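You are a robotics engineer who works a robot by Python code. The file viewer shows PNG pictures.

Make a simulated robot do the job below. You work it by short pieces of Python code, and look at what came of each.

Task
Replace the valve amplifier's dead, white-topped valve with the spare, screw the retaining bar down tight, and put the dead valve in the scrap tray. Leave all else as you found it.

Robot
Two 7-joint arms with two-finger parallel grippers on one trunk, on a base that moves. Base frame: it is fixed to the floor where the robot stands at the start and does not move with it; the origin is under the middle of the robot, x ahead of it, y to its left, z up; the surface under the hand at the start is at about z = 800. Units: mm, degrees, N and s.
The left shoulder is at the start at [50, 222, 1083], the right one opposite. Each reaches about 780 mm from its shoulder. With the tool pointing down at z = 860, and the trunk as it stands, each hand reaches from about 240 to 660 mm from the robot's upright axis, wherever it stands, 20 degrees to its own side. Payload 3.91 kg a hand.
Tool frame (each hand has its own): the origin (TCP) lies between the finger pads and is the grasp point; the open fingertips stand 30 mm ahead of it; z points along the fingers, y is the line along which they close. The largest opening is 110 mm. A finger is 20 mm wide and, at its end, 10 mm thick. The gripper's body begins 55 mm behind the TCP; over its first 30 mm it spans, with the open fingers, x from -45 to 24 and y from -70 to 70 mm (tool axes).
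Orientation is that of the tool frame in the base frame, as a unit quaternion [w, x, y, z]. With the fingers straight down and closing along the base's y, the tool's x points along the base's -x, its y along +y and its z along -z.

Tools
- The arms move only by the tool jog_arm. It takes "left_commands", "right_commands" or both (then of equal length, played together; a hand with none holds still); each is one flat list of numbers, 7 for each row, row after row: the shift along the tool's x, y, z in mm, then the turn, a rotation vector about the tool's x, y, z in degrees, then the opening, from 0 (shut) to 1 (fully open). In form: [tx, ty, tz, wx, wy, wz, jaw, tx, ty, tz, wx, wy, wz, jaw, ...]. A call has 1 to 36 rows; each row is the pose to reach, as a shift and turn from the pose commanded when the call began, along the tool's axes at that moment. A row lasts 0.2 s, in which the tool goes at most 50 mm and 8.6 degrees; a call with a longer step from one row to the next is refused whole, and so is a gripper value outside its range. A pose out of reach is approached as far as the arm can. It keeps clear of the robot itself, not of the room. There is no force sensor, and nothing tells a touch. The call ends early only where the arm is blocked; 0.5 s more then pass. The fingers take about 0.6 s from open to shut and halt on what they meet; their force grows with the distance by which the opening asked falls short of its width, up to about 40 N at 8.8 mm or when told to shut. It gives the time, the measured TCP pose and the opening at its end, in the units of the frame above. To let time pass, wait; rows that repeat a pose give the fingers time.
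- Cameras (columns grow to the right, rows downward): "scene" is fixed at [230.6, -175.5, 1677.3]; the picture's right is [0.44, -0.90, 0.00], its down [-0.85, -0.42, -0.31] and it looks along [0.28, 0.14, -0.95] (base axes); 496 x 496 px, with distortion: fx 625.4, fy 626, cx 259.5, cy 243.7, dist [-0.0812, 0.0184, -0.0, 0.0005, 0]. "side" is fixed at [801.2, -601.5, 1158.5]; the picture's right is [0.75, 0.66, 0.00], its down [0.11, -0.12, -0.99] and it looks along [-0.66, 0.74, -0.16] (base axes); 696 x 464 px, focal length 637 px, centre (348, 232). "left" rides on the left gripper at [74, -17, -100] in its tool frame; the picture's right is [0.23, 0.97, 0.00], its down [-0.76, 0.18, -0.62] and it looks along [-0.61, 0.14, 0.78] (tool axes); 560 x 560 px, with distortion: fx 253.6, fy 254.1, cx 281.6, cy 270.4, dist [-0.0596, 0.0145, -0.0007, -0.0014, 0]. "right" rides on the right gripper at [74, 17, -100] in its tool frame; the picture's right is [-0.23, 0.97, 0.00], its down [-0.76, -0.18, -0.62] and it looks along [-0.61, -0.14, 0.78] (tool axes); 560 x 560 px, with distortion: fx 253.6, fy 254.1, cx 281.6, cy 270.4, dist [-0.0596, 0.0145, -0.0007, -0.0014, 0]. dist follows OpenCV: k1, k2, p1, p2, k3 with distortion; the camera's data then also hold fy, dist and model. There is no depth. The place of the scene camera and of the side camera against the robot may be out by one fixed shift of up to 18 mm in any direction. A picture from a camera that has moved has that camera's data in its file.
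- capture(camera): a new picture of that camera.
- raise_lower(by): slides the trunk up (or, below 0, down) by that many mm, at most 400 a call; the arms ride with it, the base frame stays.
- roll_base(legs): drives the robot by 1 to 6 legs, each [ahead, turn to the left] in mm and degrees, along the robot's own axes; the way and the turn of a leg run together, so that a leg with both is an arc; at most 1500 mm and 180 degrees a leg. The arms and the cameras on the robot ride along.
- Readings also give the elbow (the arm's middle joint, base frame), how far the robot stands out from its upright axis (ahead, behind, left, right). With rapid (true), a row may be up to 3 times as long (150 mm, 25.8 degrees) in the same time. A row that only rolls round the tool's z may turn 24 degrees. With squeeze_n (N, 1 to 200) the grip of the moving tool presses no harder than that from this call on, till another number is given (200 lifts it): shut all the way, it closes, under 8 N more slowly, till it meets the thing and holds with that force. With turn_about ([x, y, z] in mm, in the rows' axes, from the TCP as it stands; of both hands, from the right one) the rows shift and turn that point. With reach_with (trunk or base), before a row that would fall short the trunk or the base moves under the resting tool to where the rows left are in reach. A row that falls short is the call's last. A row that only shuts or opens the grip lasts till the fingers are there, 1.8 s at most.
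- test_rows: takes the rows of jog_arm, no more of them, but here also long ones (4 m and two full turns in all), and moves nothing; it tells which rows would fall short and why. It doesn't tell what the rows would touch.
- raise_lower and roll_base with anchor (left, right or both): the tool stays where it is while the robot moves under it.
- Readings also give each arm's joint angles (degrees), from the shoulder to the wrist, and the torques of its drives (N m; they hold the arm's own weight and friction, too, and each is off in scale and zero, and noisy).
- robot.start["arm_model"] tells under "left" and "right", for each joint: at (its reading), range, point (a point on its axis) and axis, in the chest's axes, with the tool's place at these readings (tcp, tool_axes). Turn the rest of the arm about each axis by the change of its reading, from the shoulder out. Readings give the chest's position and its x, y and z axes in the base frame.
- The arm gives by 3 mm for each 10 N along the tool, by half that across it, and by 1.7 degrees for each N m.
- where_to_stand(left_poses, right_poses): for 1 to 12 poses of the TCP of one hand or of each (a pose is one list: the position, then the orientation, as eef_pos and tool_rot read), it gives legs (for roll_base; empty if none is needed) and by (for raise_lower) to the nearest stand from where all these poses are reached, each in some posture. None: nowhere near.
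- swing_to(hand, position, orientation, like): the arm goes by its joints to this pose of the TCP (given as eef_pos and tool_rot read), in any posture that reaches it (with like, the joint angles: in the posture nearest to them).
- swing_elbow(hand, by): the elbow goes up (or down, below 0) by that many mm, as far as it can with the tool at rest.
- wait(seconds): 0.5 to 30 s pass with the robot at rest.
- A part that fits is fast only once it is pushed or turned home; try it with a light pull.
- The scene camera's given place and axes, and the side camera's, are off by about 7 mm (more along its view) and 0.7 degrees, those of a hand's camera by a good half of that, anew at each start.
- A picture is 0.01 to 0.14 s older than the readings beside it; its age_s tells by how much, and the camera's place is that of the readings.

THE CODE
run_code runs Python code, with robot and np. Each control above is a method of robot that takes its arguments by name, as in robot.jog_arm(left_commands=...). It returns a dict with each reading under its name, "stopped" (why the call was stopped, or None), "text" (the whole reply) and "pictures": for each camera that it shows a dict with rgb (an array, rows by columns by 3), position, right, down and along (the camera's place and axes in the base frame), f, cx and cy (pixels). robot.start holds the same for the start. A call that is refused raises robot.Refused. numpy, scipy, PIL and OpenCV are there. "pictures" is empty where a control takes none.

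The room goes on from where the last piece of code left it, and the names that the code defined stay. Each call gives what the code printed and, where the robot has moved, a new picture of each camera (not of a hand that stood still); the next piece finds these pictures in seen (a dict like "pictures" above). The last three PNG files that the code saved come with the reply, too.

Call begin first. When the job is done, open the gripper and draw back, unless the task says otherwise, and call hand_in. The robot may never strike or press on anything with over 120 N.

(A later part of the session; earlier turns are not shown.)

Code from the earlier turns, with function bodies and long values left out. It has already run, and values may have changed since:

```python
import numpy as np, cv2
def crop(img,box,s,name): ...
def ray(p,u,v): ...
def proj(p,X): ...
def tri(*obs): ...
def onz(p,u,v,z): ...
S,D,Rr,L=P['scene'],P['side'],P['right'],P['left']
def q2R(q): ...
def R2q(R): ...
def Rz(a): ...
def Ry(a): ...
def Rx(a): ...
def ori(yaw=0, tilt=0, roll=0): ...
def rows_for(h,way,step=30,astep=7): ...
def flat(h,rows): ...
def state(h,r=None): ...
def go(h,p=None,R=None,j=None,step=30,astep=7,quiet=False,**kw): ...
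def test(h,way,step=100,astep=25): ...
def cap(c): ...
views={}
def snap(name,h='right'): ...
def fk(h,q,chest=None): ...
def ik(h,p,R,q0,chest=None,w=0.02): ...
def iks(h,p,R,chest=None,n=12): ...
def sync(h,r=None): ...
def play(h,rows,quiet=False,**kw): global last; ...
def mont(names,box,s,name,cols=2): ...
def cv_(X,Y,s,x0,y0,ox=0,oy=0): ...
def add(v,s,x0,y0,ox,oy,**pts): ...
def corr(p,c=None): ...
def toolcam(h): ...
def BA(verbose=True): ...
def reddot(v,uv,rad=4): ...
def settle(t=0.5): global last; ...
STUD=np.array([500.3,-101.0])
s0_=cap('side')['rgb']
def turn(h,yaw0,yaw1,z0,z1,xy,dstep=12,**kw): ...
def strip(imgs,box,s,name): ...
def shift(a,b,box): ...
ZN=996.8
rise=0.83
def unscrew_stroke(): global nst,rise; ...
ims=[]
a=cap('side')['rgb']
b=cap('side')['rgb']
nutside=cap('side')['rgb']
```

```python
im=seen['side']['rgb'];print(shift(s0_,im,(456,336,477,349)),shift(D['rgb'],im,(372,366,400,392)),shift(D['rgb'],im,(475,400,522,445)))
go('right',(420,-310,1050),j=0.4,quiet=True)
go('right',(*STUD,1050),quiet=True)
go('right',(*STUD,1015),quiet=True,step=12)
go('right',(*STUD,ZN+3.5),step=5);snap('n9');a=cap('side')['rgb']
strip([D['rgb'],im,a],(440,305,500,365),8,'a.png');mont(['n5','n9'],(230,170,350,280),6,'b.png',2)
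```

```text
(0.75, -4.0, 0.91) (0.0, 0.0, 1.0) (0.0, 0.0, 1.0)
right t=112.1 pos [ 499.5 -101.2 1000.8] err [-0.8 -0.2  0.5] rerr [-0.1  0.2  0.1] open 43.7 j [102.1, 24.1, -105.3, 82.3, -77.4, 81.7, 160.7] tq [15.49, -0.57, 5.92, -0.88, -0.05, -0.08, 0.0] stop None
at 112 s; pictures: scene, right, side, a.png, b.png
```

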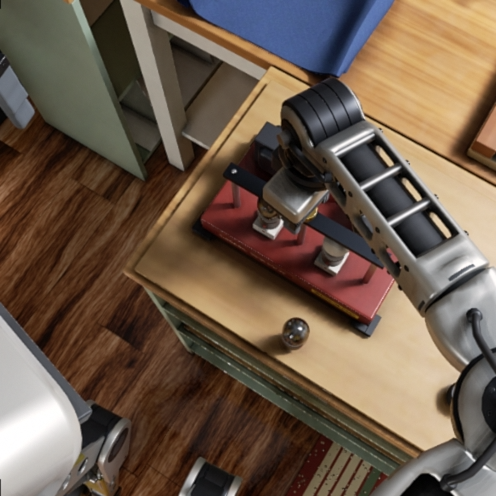

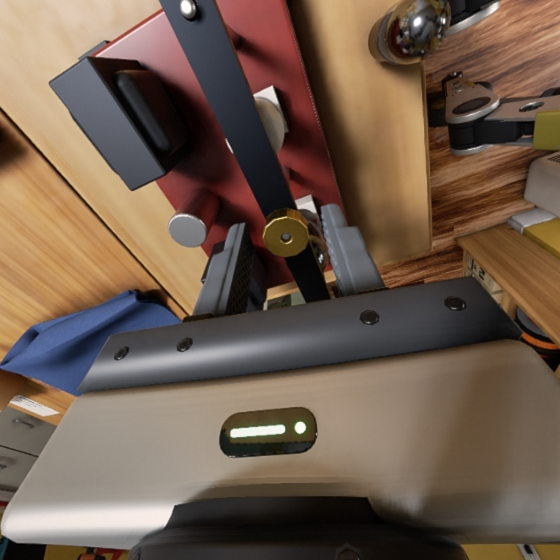

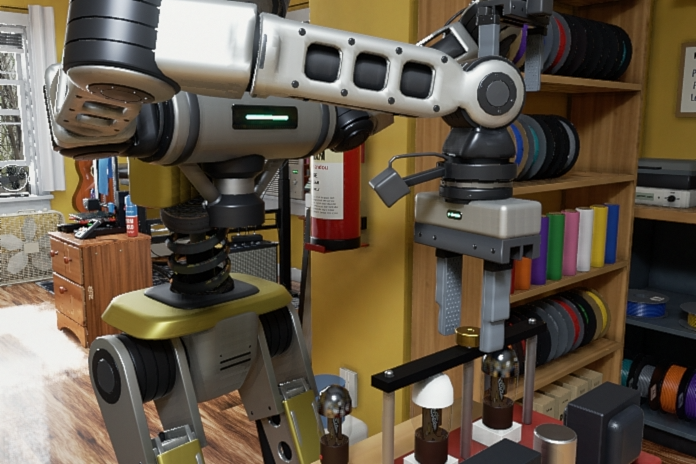

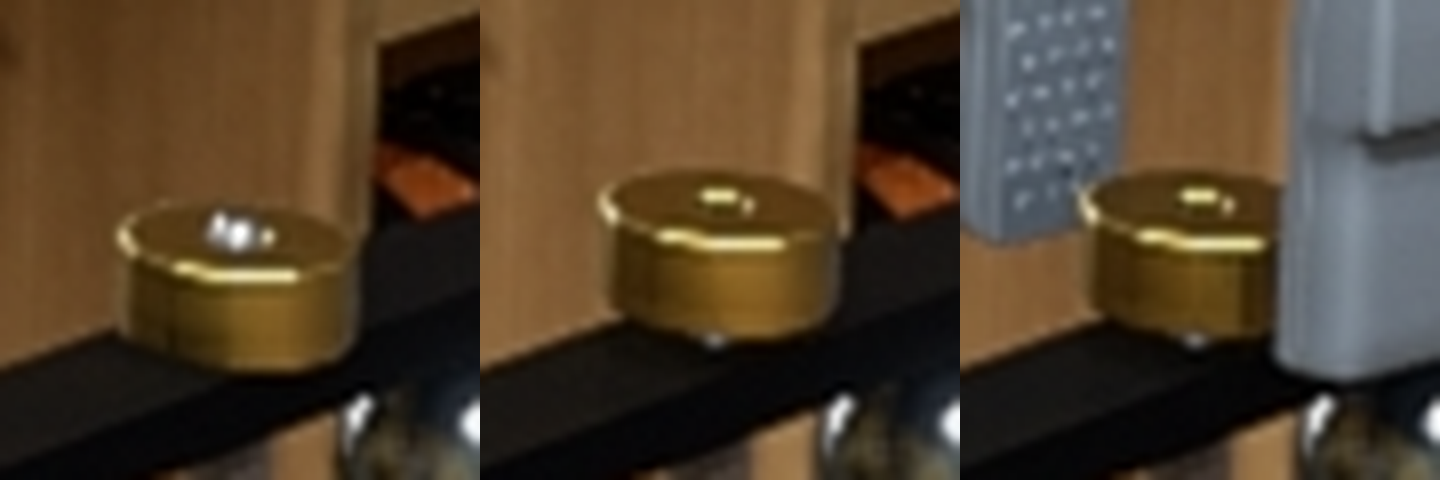

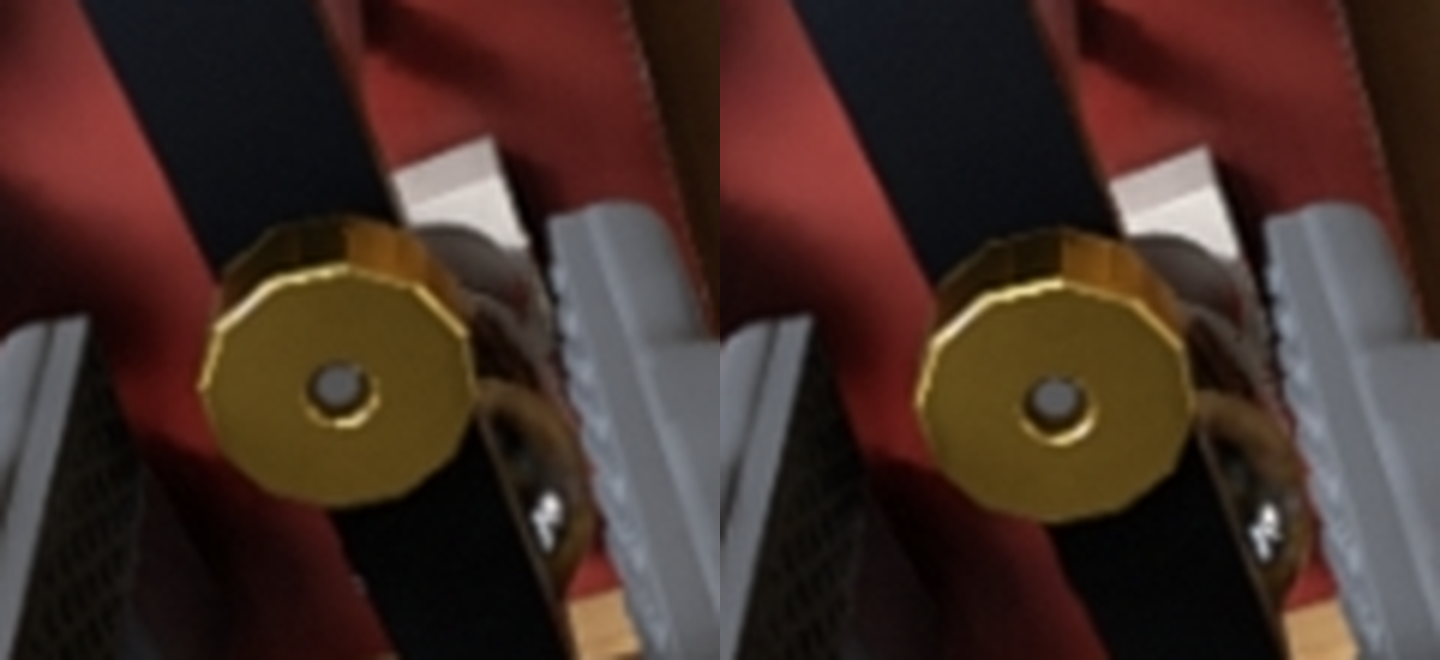

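```python
go('right',j=0.0,squeeze_n=25)
ims=[];nm=[]
z=ZN+3.5;y=75
for i in range(4):
    r=turn('right',y,y+30,z,z+1.5,STUD,dstep=10);y+=30;z+=1.5
    ims.append(cap('side')['rgb']);snap(f'l{i}');nm.append(f'l{i}')
strip(ims,(445,305,495,365),7,'a.png');mont(nm,(250,195,320,265),5,'b.png',4)
```

```text
right t=113.3 pos [ 499.8 -101.3 1001. ] err [-0.5 -0.3  0.7] rerr [-0.2  0.3  0. ] open 25.6 j [102.1, 24.0, -105.2, 82.2, -77.4, 81.7, 160.7] tq [15.13, -0.49, 5.86, -1.22, 0.11, 0.08, -0.03] stop None
right t=114.5 pos [ 500.5 -101.9 1000. ] err [ 0.2 -0.9 -1.8] rerr [-0.   0.2 -0. ] open 25.6 j [100.8, 24.5, -103.1, 82.3, -78.9, 83.0, 131.1] tq [16.93, 0.18, 7.19, -1.69, -0.46, -0.5, -0.19] stop None
right t=115.4 pos [ 500.9 -100.6 1003.8] err [0.6 0.4 0.5] rerr [-0.1  0.1  0.1] open 26.0 j [99.8, 24.6, -101.1, 82.2, -80.0, 84.5, 101.1] tq [15.97, -0.2, 6.33, -0.58, -0.06, 0.05, -0.06] stop None
right t=116.4 pos [ 501.6 -100.5 1004.8] err [1.3 0.5 0. ] rerr [-0.1  0.1  0.3] open 26.0 j [99.8, 24.6, -100.6, 82.2, -80.2, 85.1, 71.0] tq [15.36, 0.19, 5.92, -1.08, -0.06, -0.11, 0.01] stop None
right t=117.3 pos [ 500.  -100.3 1006.6] err [-0.3  0.7  0.3] rerr [-0.3 -0.2  0.2] open 26.0 j [98.8, 25.0, -98.9, 82.5, -81.5, 86.2, 41.5] tq [15.58, 0.28, 6.41, -0.88, 0.03, 0.12, -0.04] stop None
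at 117 s; pictures: scene, right, side, a.png, b.png
```

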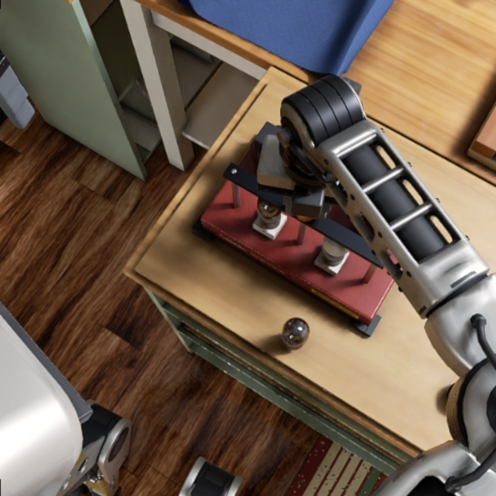

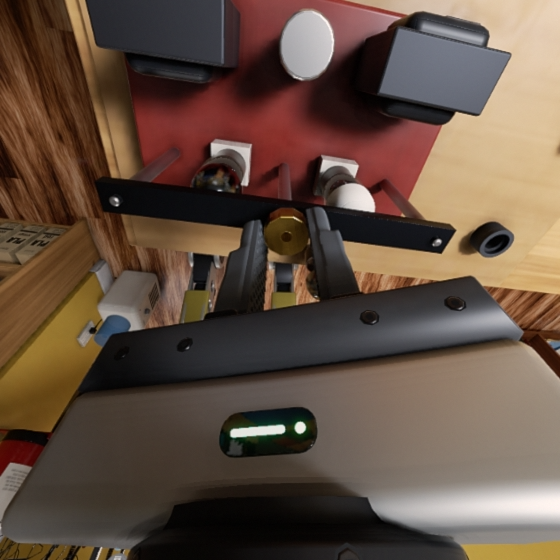

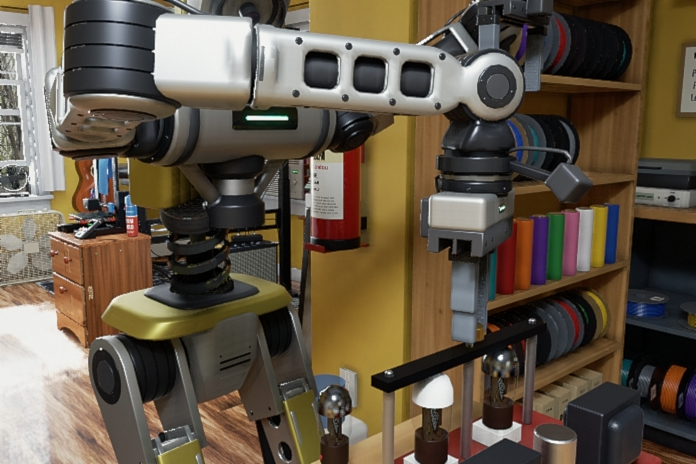

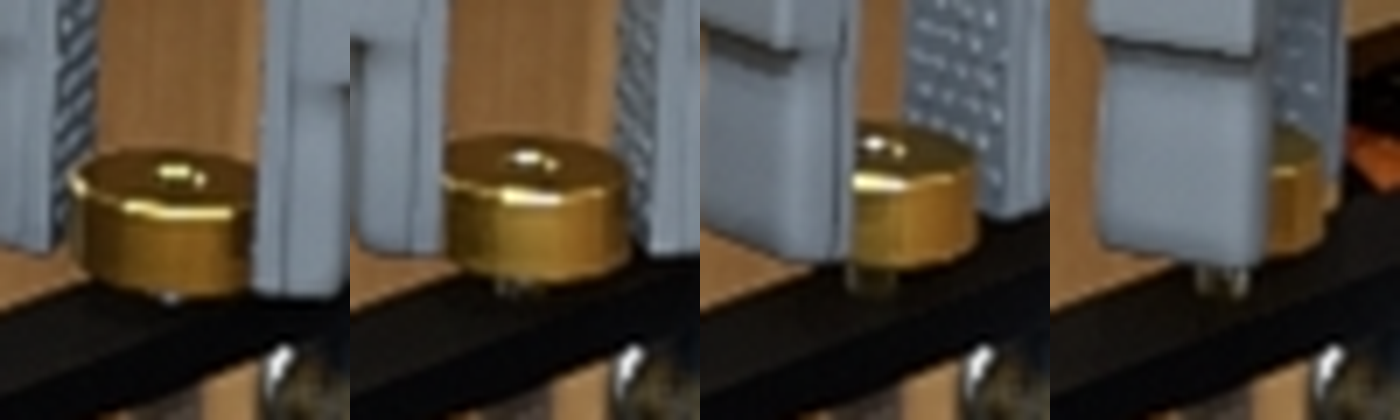

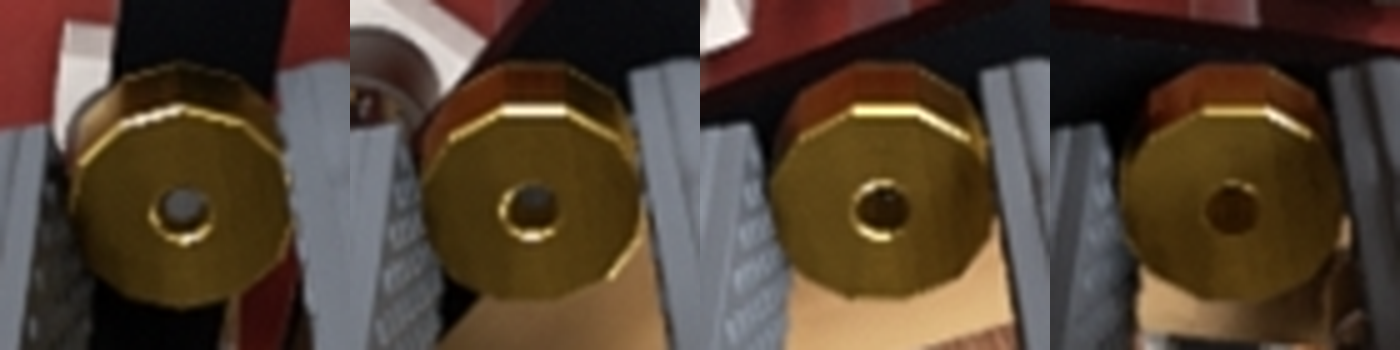

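```python
ims=[];nm=[]
for i in range(4):
    r=turn('right',y,y+22.5,z,z+1.75,STUD,dstep=7.5);y+=22.5;z+=1.75
    ims.append(cap('side')['rgb']);snap(f'l{i+4}');nm.append(f'l{i+4}')
strip(ims,(445,300,495,365),7,'a.png');mont(nm,(250,195,320,265),5,'b.png',4);print(y,z)
```

```text
right t=118.2 pos [ 501.9 -101.5 1006.5] err [ 1.6 -0.5 -1.5] rerr [-0.2 -0.1  0.2] open 26.0 j [98.2, 24.9, -97.6, 82.1, -82.2, 87.2, 18.8] tq [15.28, 0.45, 6.47, -0.59, -0.05, 0.04, -0.07] stop None
right t=119.3 pos [ 500.9 -101.2 1009.3] err [ 0.6 -0.2 -0.5] rerr [ 0.1 -0.1  0.2] open 26.0 j [97.5, 25.3, -96.3, 82.5, -82.8, 87.8, -3.6] tq [16.22, -0.47, 5.97, -0.5, -0.07, 0.05, -0.09] stop None
right t=120.2 pos [ 501.5 -101.5 1011.8] err [ 1.2 -0.5  0.2] rerr [0.  0.  0.1] open 26.0 j [97.7, 25.2, -96.3, 82.3, -82.7, 88.0, -26.0] tq [16.11, 0.3, 6.6, -0.41, -0.04, 0.0, -0.07] stop None
right t=121.3 pos [ 500.7 -102.4 1012.1] err [ 0.4 -1.4 -1.2] rerr [ 0.  -0.2  0.1] open 26.0 j [97.1, 25.3, -95.1, 82.4, -83.4, 88.8, -48.3] tq [15.3, 0.19, 6.35, -0.73, 0.01, 0.04, -0.09] stop None
285.0 1013.3
at 121 s; pictures: scene, right, side, a.png, b.png
```

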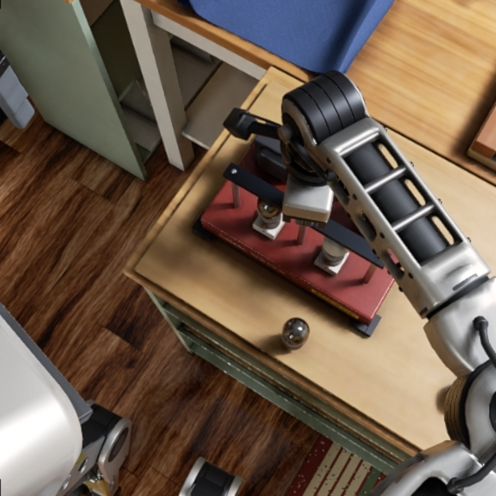

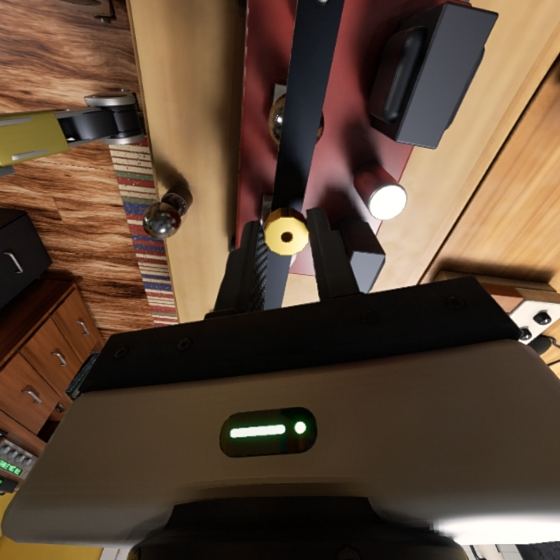

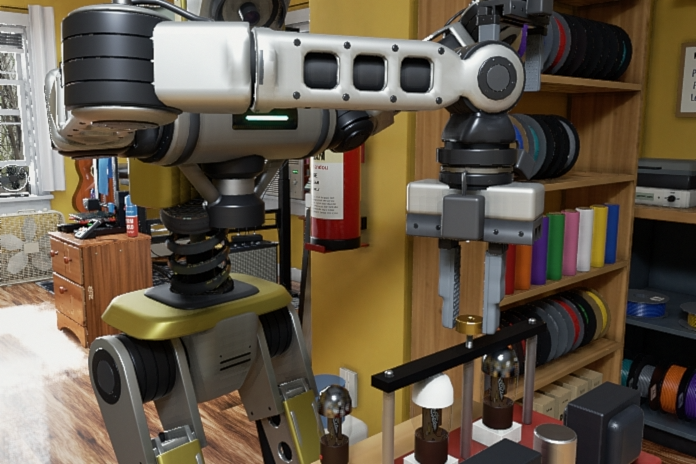

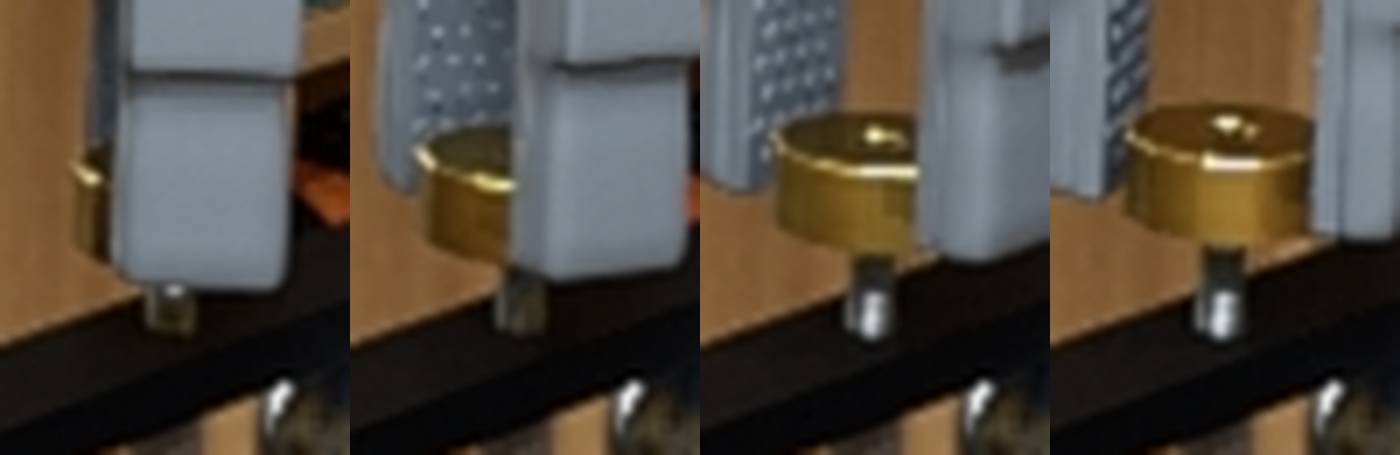

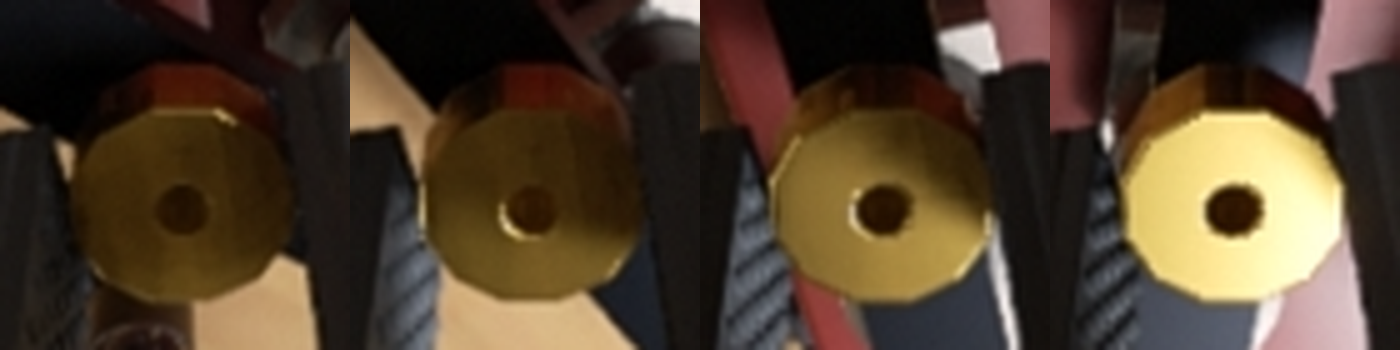

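```python
nutclear=ims[-1]
go('right',(*STUD,1022),step=3,quiet=True);nutup=cap('side')['rgb']
r=go('right',(*STUD,1050),quiet=True);assert r['right_opening']>20
NUT=np.array([400.,-305.])
r=go('right',(*NUT,1040),ori(-15),step=20,quiet=True);snap('t2');assert r['right_opening']>20
go('right',(*NUT,930),step=20,quiet=True);snap('t3')
go('right',(*NUT,862),step=15);snap('t4')
strip([nutclear,nutup],(445,290,495,365),8,'a.png');mont(['t2','t3'],(0,0,560,400),1.4,'b.png',2)
```

```text
right t=128.7 pos [ 402.  -306.2  861.9] err [ 2.  -1.2 -0.1] rerr [ 0.1 -0.  -0.3] open 26.0 j [79.4, 64.4, -100.9, 106.6, -100.6, 71.8, -120.6] tq [10.27, 0.69, 5.89, 0.82, -0.05, 0.06, -0.02] stop None
at 129 s; pictures: scene, right, side, a.png, b.png
```

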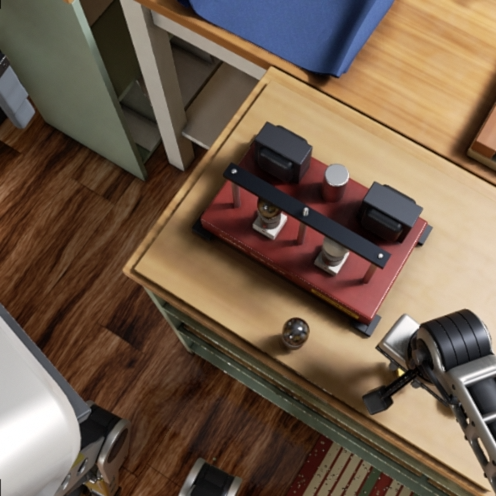

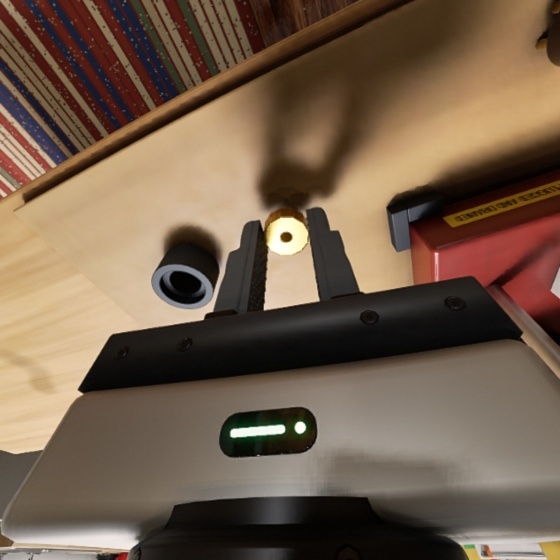

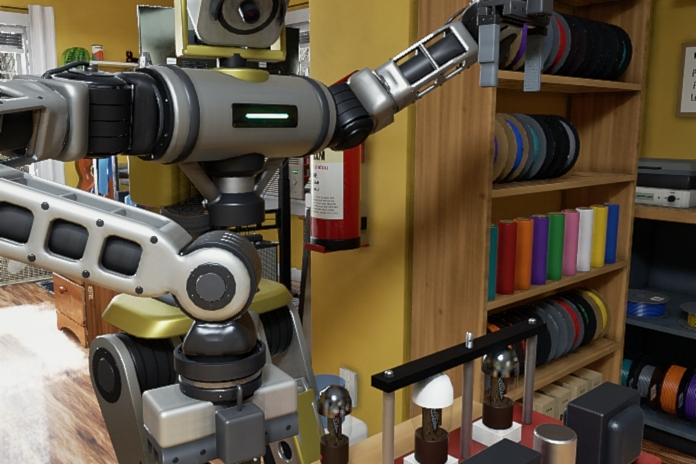

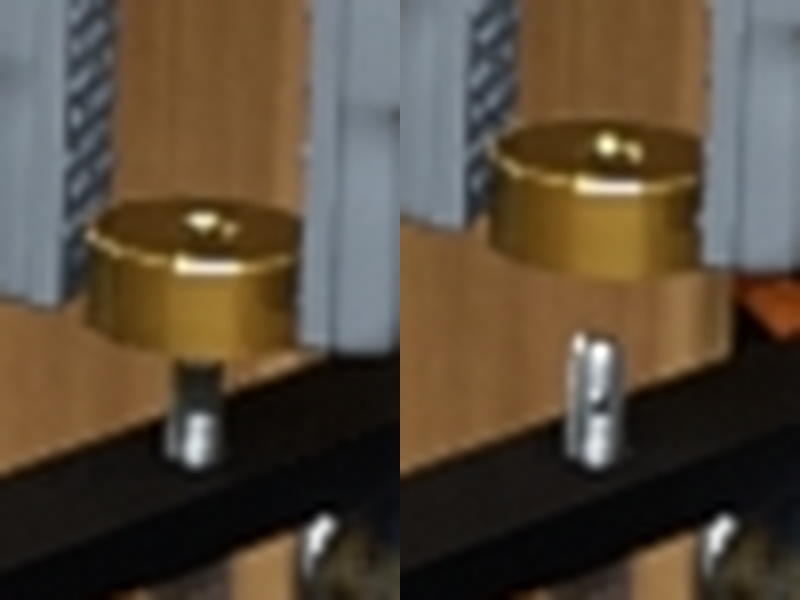

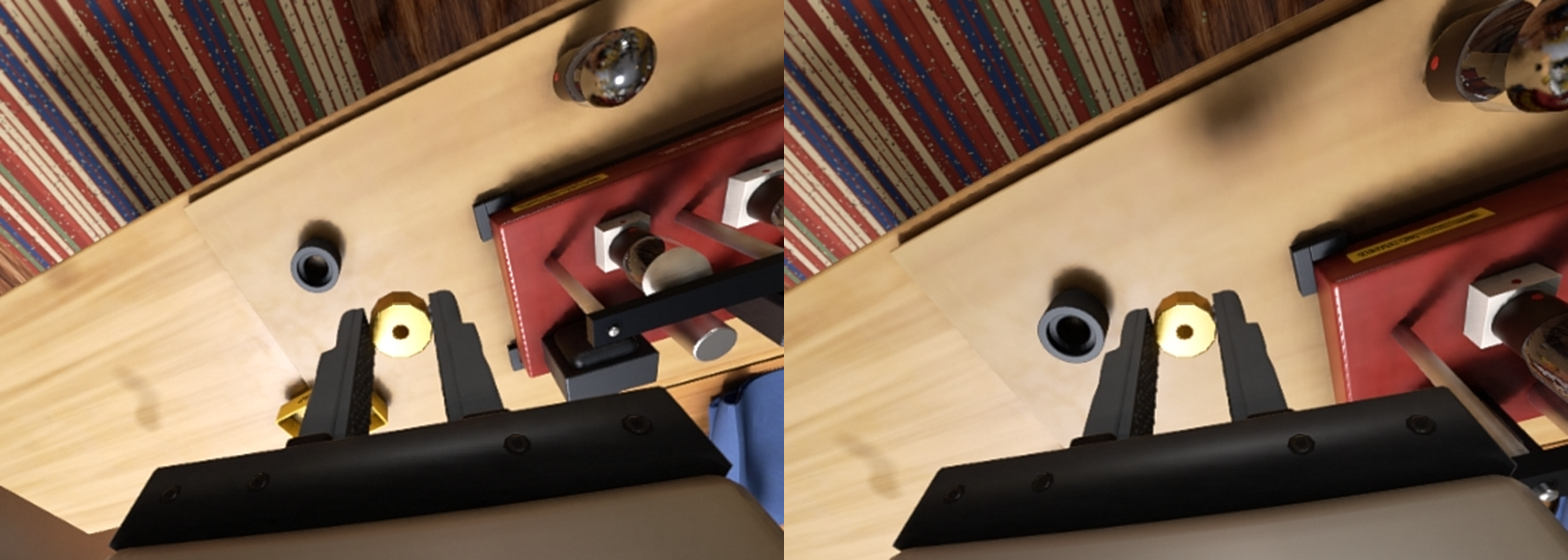

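```python
def Jac(h,r):
    p,R,pts,ax=fk(h,r[h+'_joint angles'],r['chest position'])
    return np.hstack([np.cross(ax,(p-pts)/1000),ax])  # 7x6
SIG=np.array([.4,.35,.3,.25,.07,.07,.06])
def force(h,r,r0):
    J=Jac(h,r)[:,:3];dt=np.array(r[h+'_joint torques'])-np.array(r0[h+'_joint torques'])
    return -np.linalg.lstsq(J/SIG[:,None],dt/SIG,rcond=None)[0]
def probe(h,xy,zs,lim=5,R=None,verbose=True,r0=None):
    for z in zs:
        r=go(h,(*xy,z),R,quiet=True,step=5)
        if r0 is None:r0=r
        F=force(h,r,r0)
        if verbose:print(round(z,1),np.array(r[h+'_eef_pos']),F.round(1),r[h+'_opening'])
        if F[2]>lim:return z,F
    return None,F
print(probe('right',NUT,[851,849,847.5,846,845,844,843,842,841,840],lim=4))
```

```text
851 [ 401.  -304.7  850.4] [-0. -0. -0.] 26.0
849 [ 401.  -303.7  850.2] [ 0.  -0.   0.8] 26.0
847.5 [ 401.2 -305.   847.4] [0.  0.  0.6] 26.0
846 [ 399.9 -304.9  846.5] [-0.1  0.   1. ] 26.0
845 [ 399.1 -305.   845. ] [0.2 0.1 0. ] 26.0
844 [ 400.2 -304.9  844.4] [ 0.9  0.3 -1.7] 26.0
843 [ 400.1 -304.2  843.1] [0.3 0.1 0.4] 26.0
842 [ 400.4 -304.3  843. ] [-0.5 -0.3  2.2] 26.0
841 [ 400.4 -304.3  843. ] [-1.5 -0.6  6.7] 26.0
(841, array([-1.52831621, -0.58989511,  6.72085304]))
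at 134 s; pictures: scene, right, side
```

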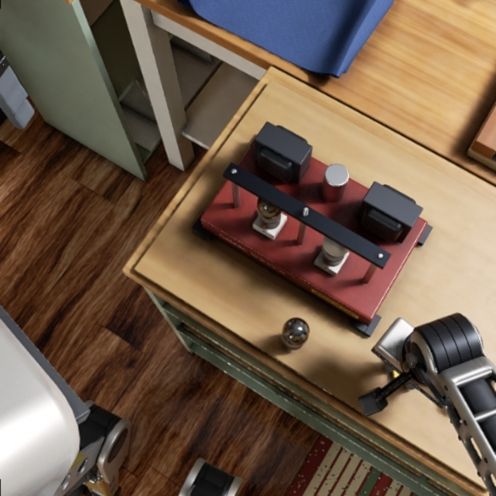

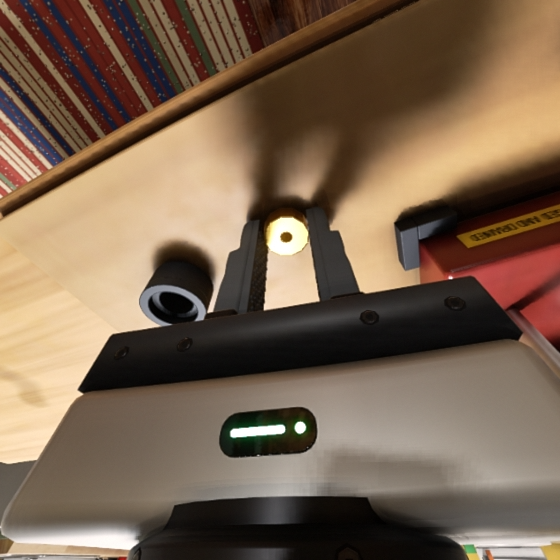

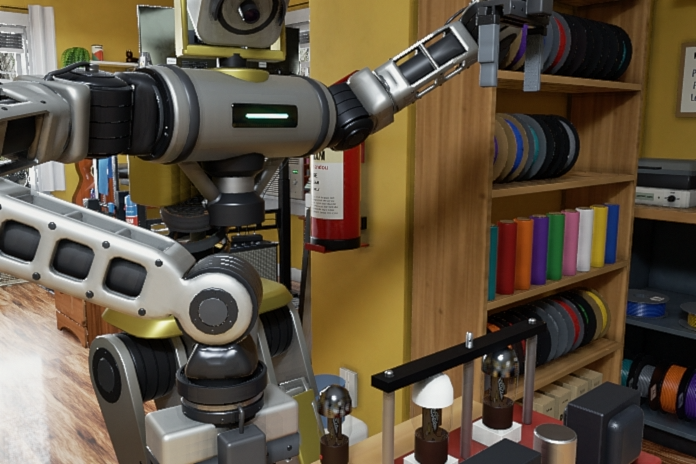

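```python
go('right',(*NUT,842.6),quiet=True)
go('right',j=0.4,quiet=True);snap('t5')
go('right',(*NUT,900),step=15,quiet=True);snap('t6')
go('right',(*NUT,1050),quiet=True)
go('right',(450,-330,1050),ori(-30),quiet=True);snap('t7')
go('right',(*STUD,1050),ori(-96.3),quiet=True)
go('right',(*STUD,1015),step=12);snap('b0')
mont(['t6','t7'],(0,0,560,400),1.4,'b.png',2)
```

```text
right t=143.3 pos [ 501.7  -99.8 1014.8] err [ 1.4  1.2 -0.2] rerr [0.2 0.2 0.1] open 44.0 j [99.8, 24.6, -97.4, 81.6, -80.5, 88.1, -27.6] tq [15.23, 0.18, 6.01, -0.54, -0.01, -0.05, -0.02] stop None
at 143 s; pictures: scene, right, side, b.png
```

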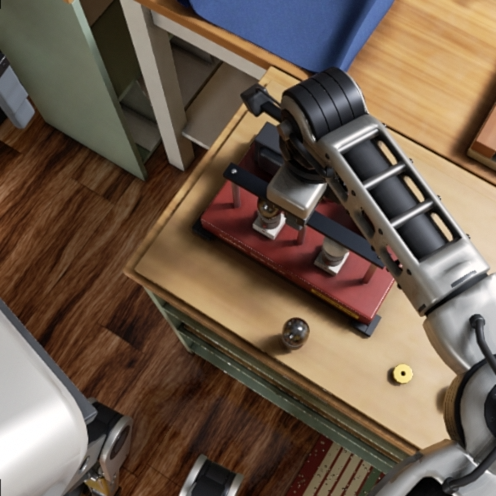

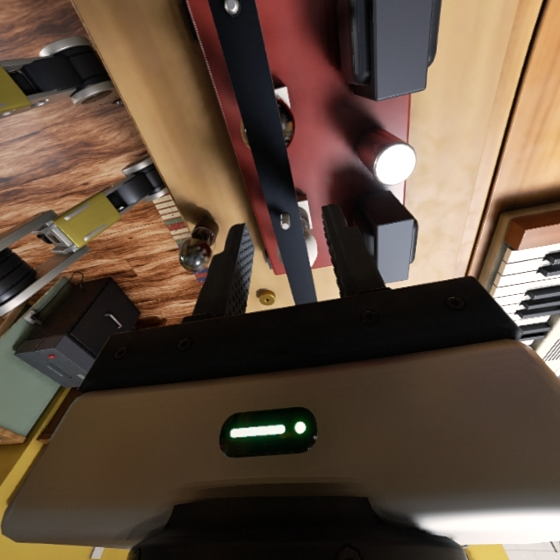

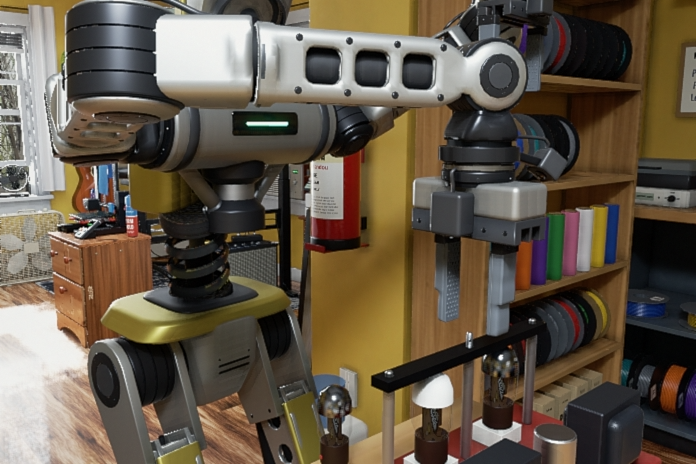

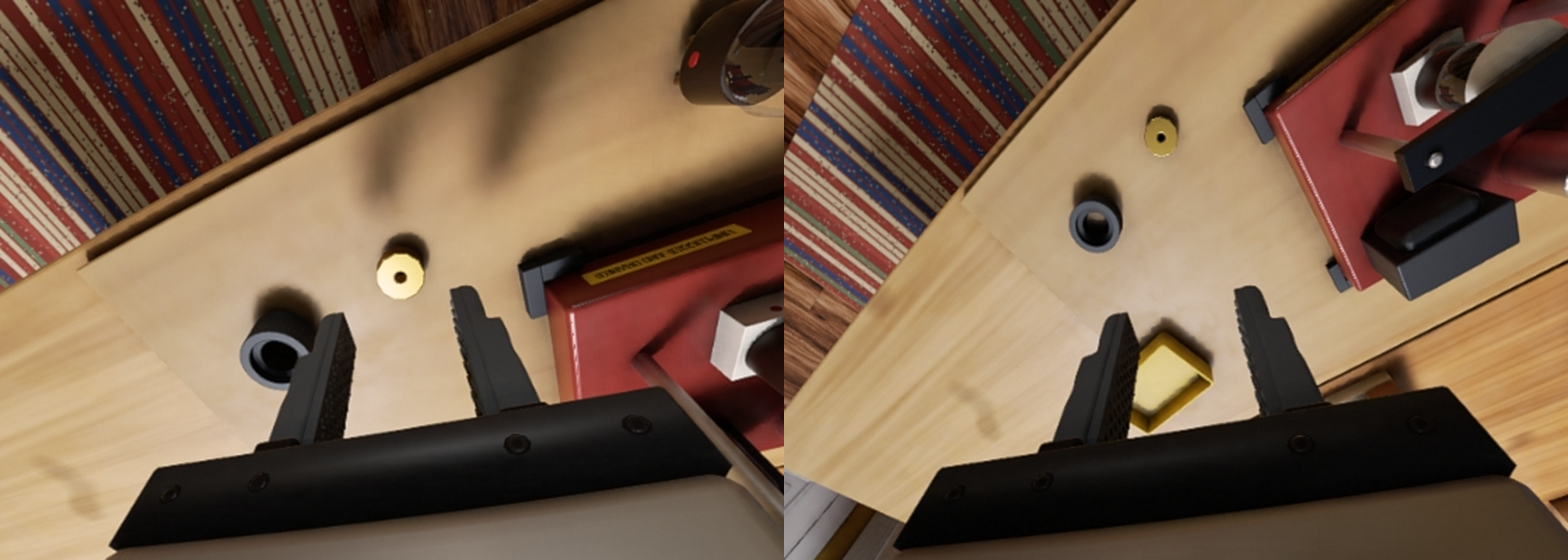

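```python
r0=go('right',(*STUD,986.8),step=6,j=0.36);snap('b1')
r=go('right',j=0.0,squeeze_n=30);print(force('right',r,r0).round(1));snap('b2');barside0=cap('side')['rgb']
for z in[988,989.5,991,993,995]:
    r=go('right',(*STUD,z),quiet=True);F=force('right',r,r0);print(z,r['right_eef_pos'],F.round(1),r['right_opening'])
    if F[2]<-9:break
snap('b3');a=cap('side')['rgb']
strip([barside0,a],(360,290,560,410),4,'a.png');mont(['b2','b3'],(180,0,380,320),3,'b.png',2)
```

```text
right t=144.9 pos [ 500.3 -101.   985.3] err [ 0.   0.  -1.5] rerr [0.1 0.1 0.1] open 39.8 j [97.1, 24.8, -98.7, 82.1, -82.7, 85.3, -27.4] tq [15.62, -0.23, 6.12, -0.7, 0.06, -0.04, -0.02] stop None
right t=146.0 pos [ 500.1 -100.9  985.4] err [-0.2  0.1 -1.4] rerr [0.1 0.2 0.1] open 19.7 j [97.1, 24.8, -98.7, 82.1, -82.7, 85.3, -27.3] tq [15.55, 0.1, 5.91, -0.39, 0.03, -0.04, -0.05] stop None
[-0.   0.1  0.4]
988 [501.5, -101.7, 986.7] [ 0.4  0.7 -2.2] 19.7
989.5 [500.9, -101.5, 989.8] [ 0.4  0.3 -1.2] 19.7
991 [501.2, -101.6, 991.3] [ 0.5  0.3 -1.9] 19.7
993 [500.5, -100.4, 991.7] [ 0.4  0.3 -1.8] 19.7
995 [500.9, -100.8, 994.7] [ 0.4  0.3 -2.2] 19.7
at 150 s; pictures: scene, right, side, a.png, b.png
```

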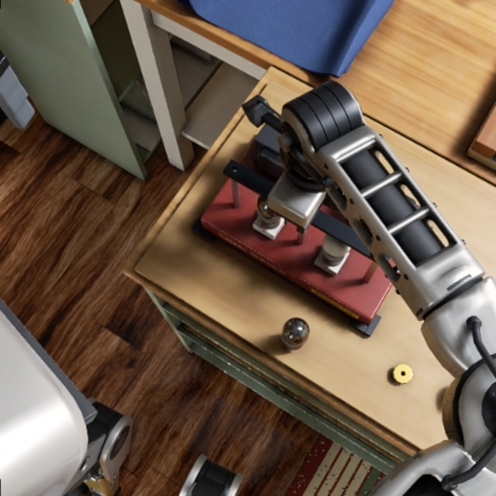

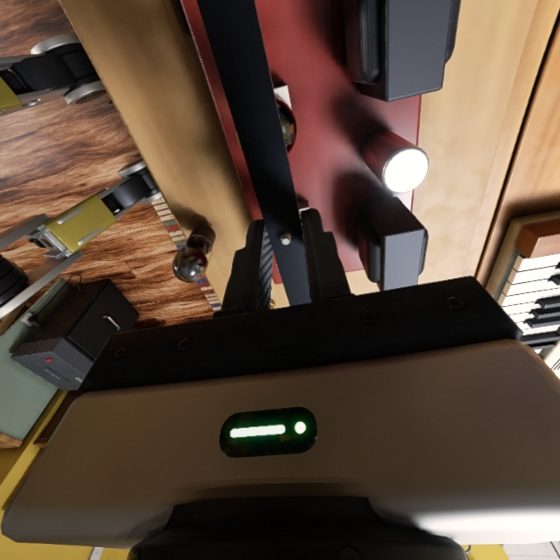

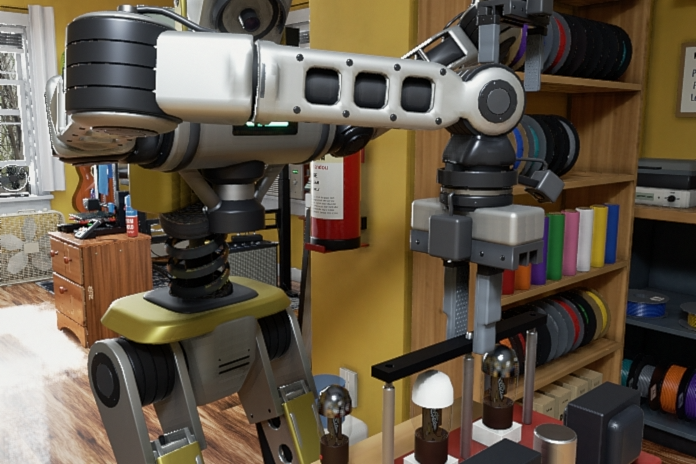

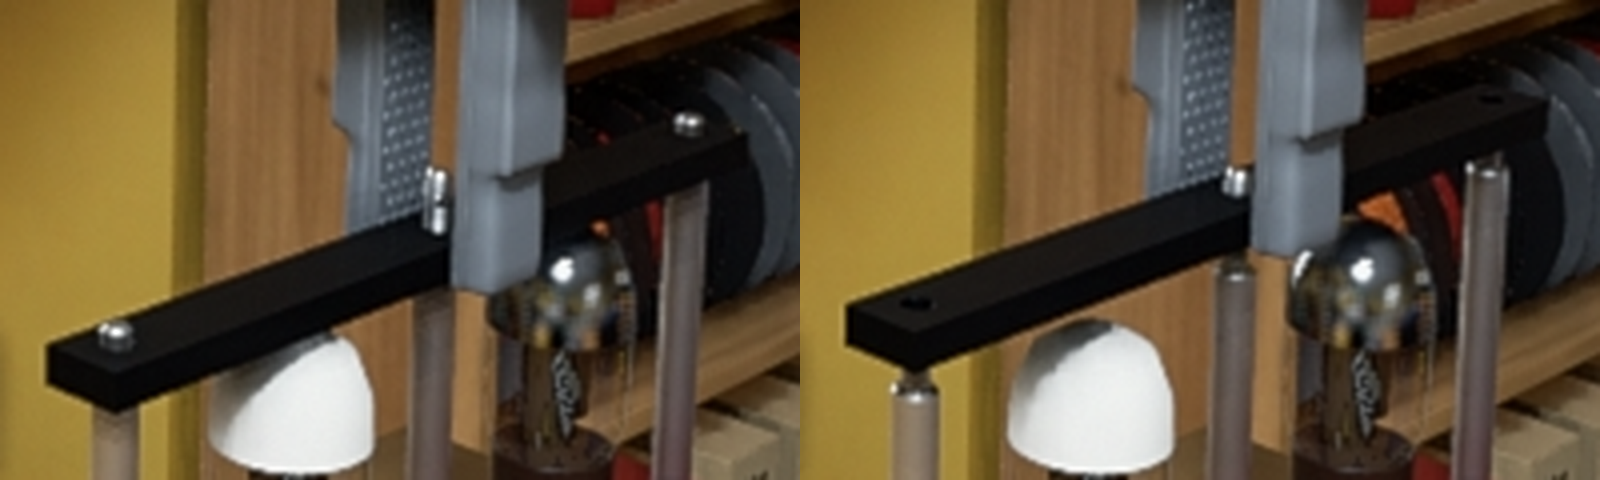

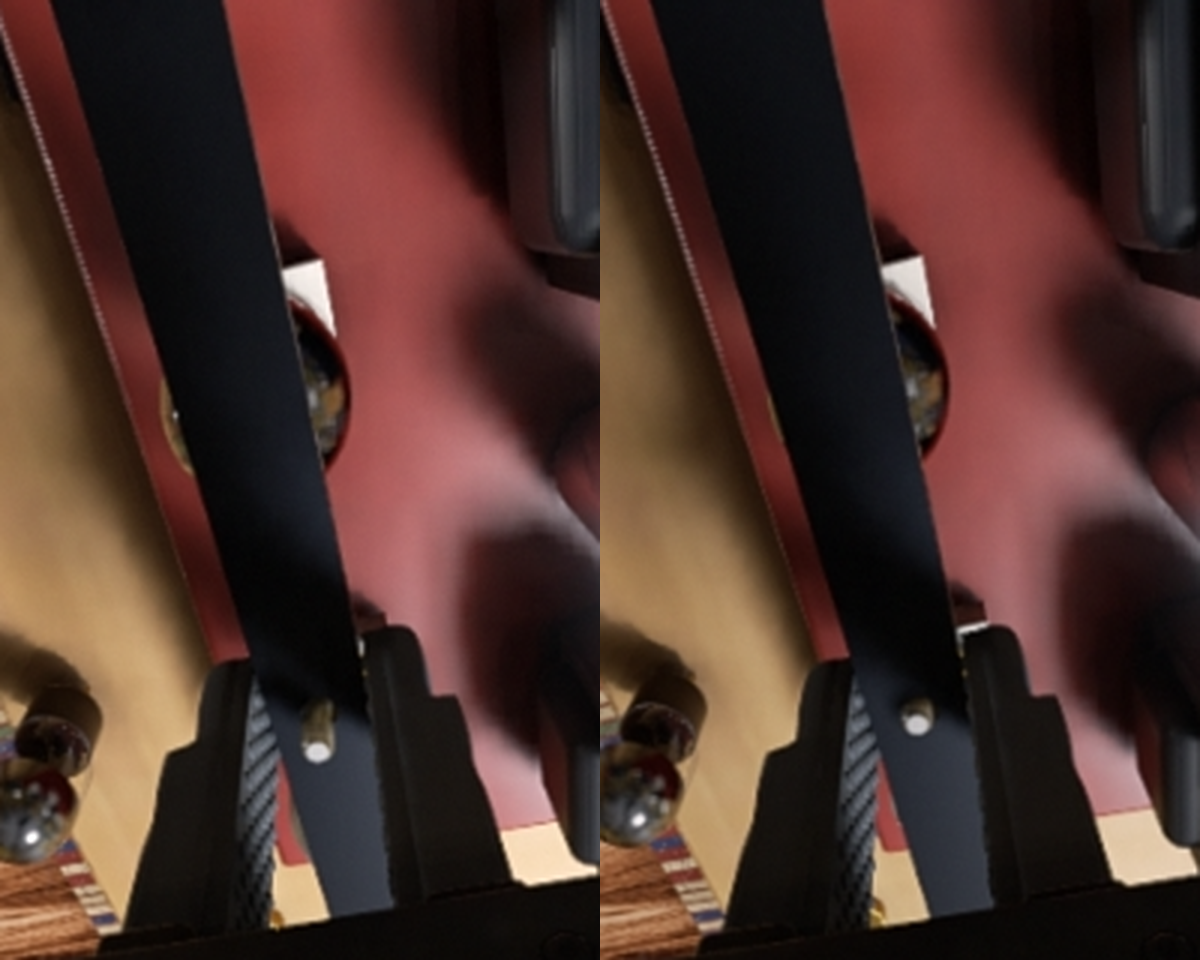

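```python
ims=[]
for z in[997,999,1001.5,1004,1007,1010,1013,1018]:
    r=go('right',(*STUD,z),quiet=True);F=force('right',r,r0);print(z,r['right_eef_pos'],F.round(1),r['right_opening'])
    if z in(1004,1018):ims.append(cap('side')['rgb']);snap(f'b{z}')
    if F[2]<-9:break
barups=ims
strip(ims,(360,280,560,410),4,'a.png')
```

```text
997 [500.7, -100.9, 997.3] [ 0.2  0.5 -1.5] 19.7
999 [500.0, -101.7, 999.1] [ 0.4  0.4 -2.2] 19.7
1001.5 [499.1, -99.5, 1002.3] [ 0.4  0.3 -1.5] 19.7
1004 [501.1, -100.9, 1004.3] [-0.1  0.5 -1.4] 19.7
1007 [500.4, -101.9, 1007.1] [ 0.2  0.6 -2. ] 19.7
1010 [500.4, -101.8, 1010.3] [ 0.3  0.4 -2. ] 19.7
1013 [499.6, -102.6, 1013.3] [ 0.4  0.5 -2.1] 19.7
1018 [500.2, -100.7, 1018.7] [ 0.3  0.3 -1.3] 19.7
at 154 s; pictures: scene, right, side, a.png
```

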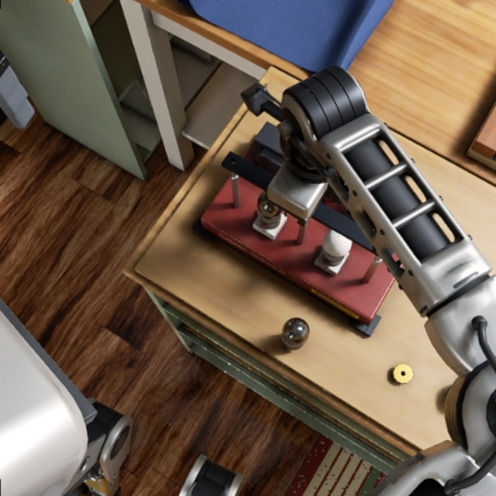

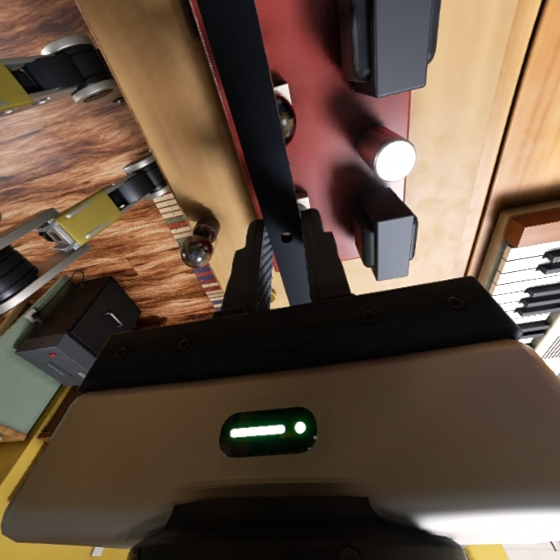

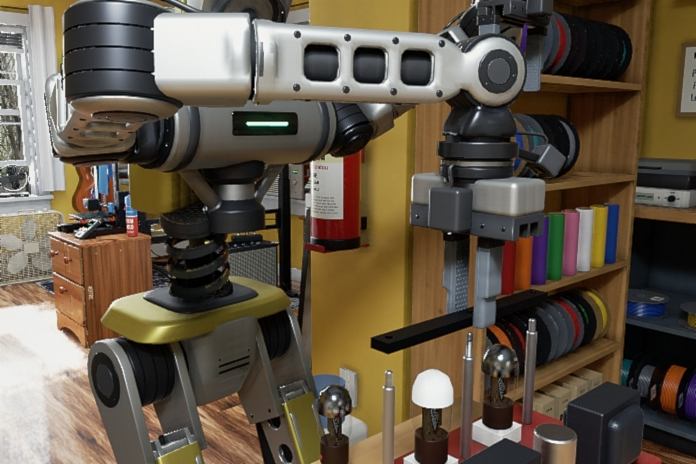

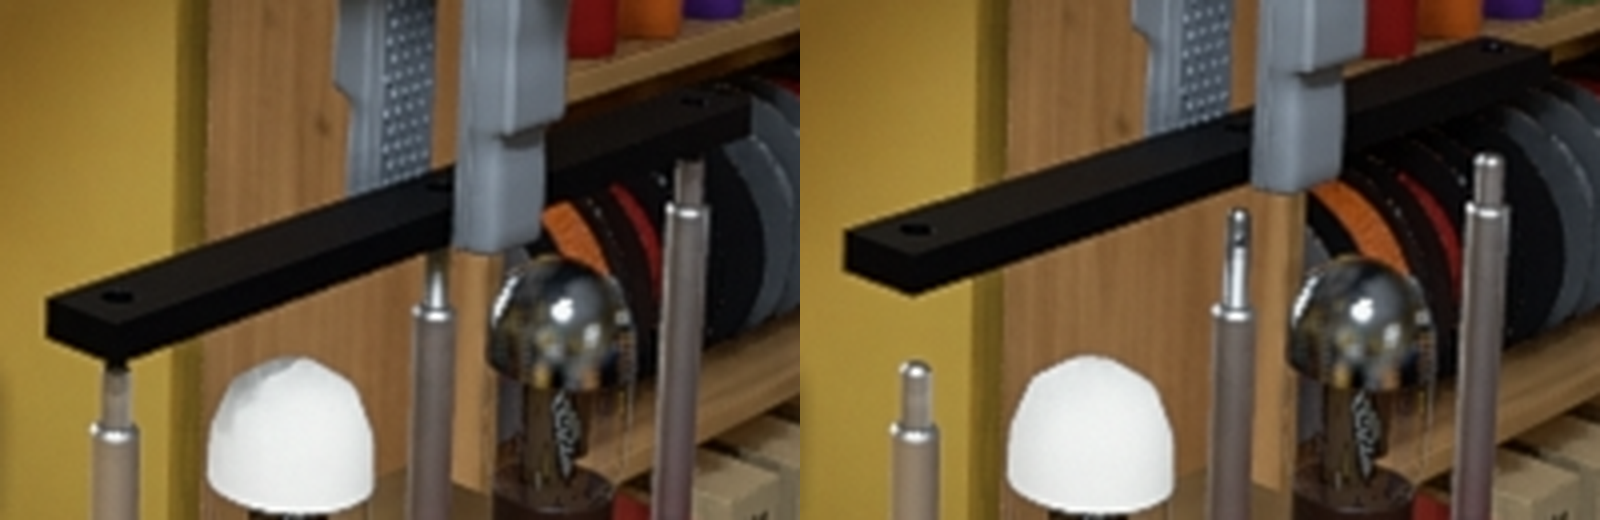

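```python
ZB=811
def V(n):return corr(views[n])
print('board corner',onz(V('t7'),*cv_(965,205,1.4,0,0,784),ZB),onz(V('t7'),*cv_(1090,322,1.4,0,0,784),ZB),onz(V('t6'),*cv_(80,267,1.4,0,0),ZB),onz(V('t6'),*cv_(230,428,1.4,0,0),ZB))
print('ring',tri((V('t7'),*cv_(1094,227,1.4,0,0,784)),(V('t1'),236,66),(V('t4'),172,304),(V('v2'),226,154)))
print('amp back blk',onz(V('t7'),*cv_(1328,266,1.4,0,0,784),ZB+10),onz(V('t7'),*cv_(1341,292,1.4,0,0,784),ZB+10))
mont(['t7'],(230,210,330,320),7,'a.png',1);mont(['v1','A1'],(50,195,190,315),6,'b.png',2)
```

```text
board corner [ 313.8 -471.6  811. ] [ 469.4 -485.5  811. ] [ 308.9 -467.3  811. ] [ 451.7 -487.   811. ]
ring (array([ 404.8, -389.5,  854.3]), [3.6, 3.5, 2.6, 3.4])
amp back blk [ 586.7 -260.8  821. ] [ 620.5 -264.5  821. ]
at 154 s; pictures: a.png, b.png
```

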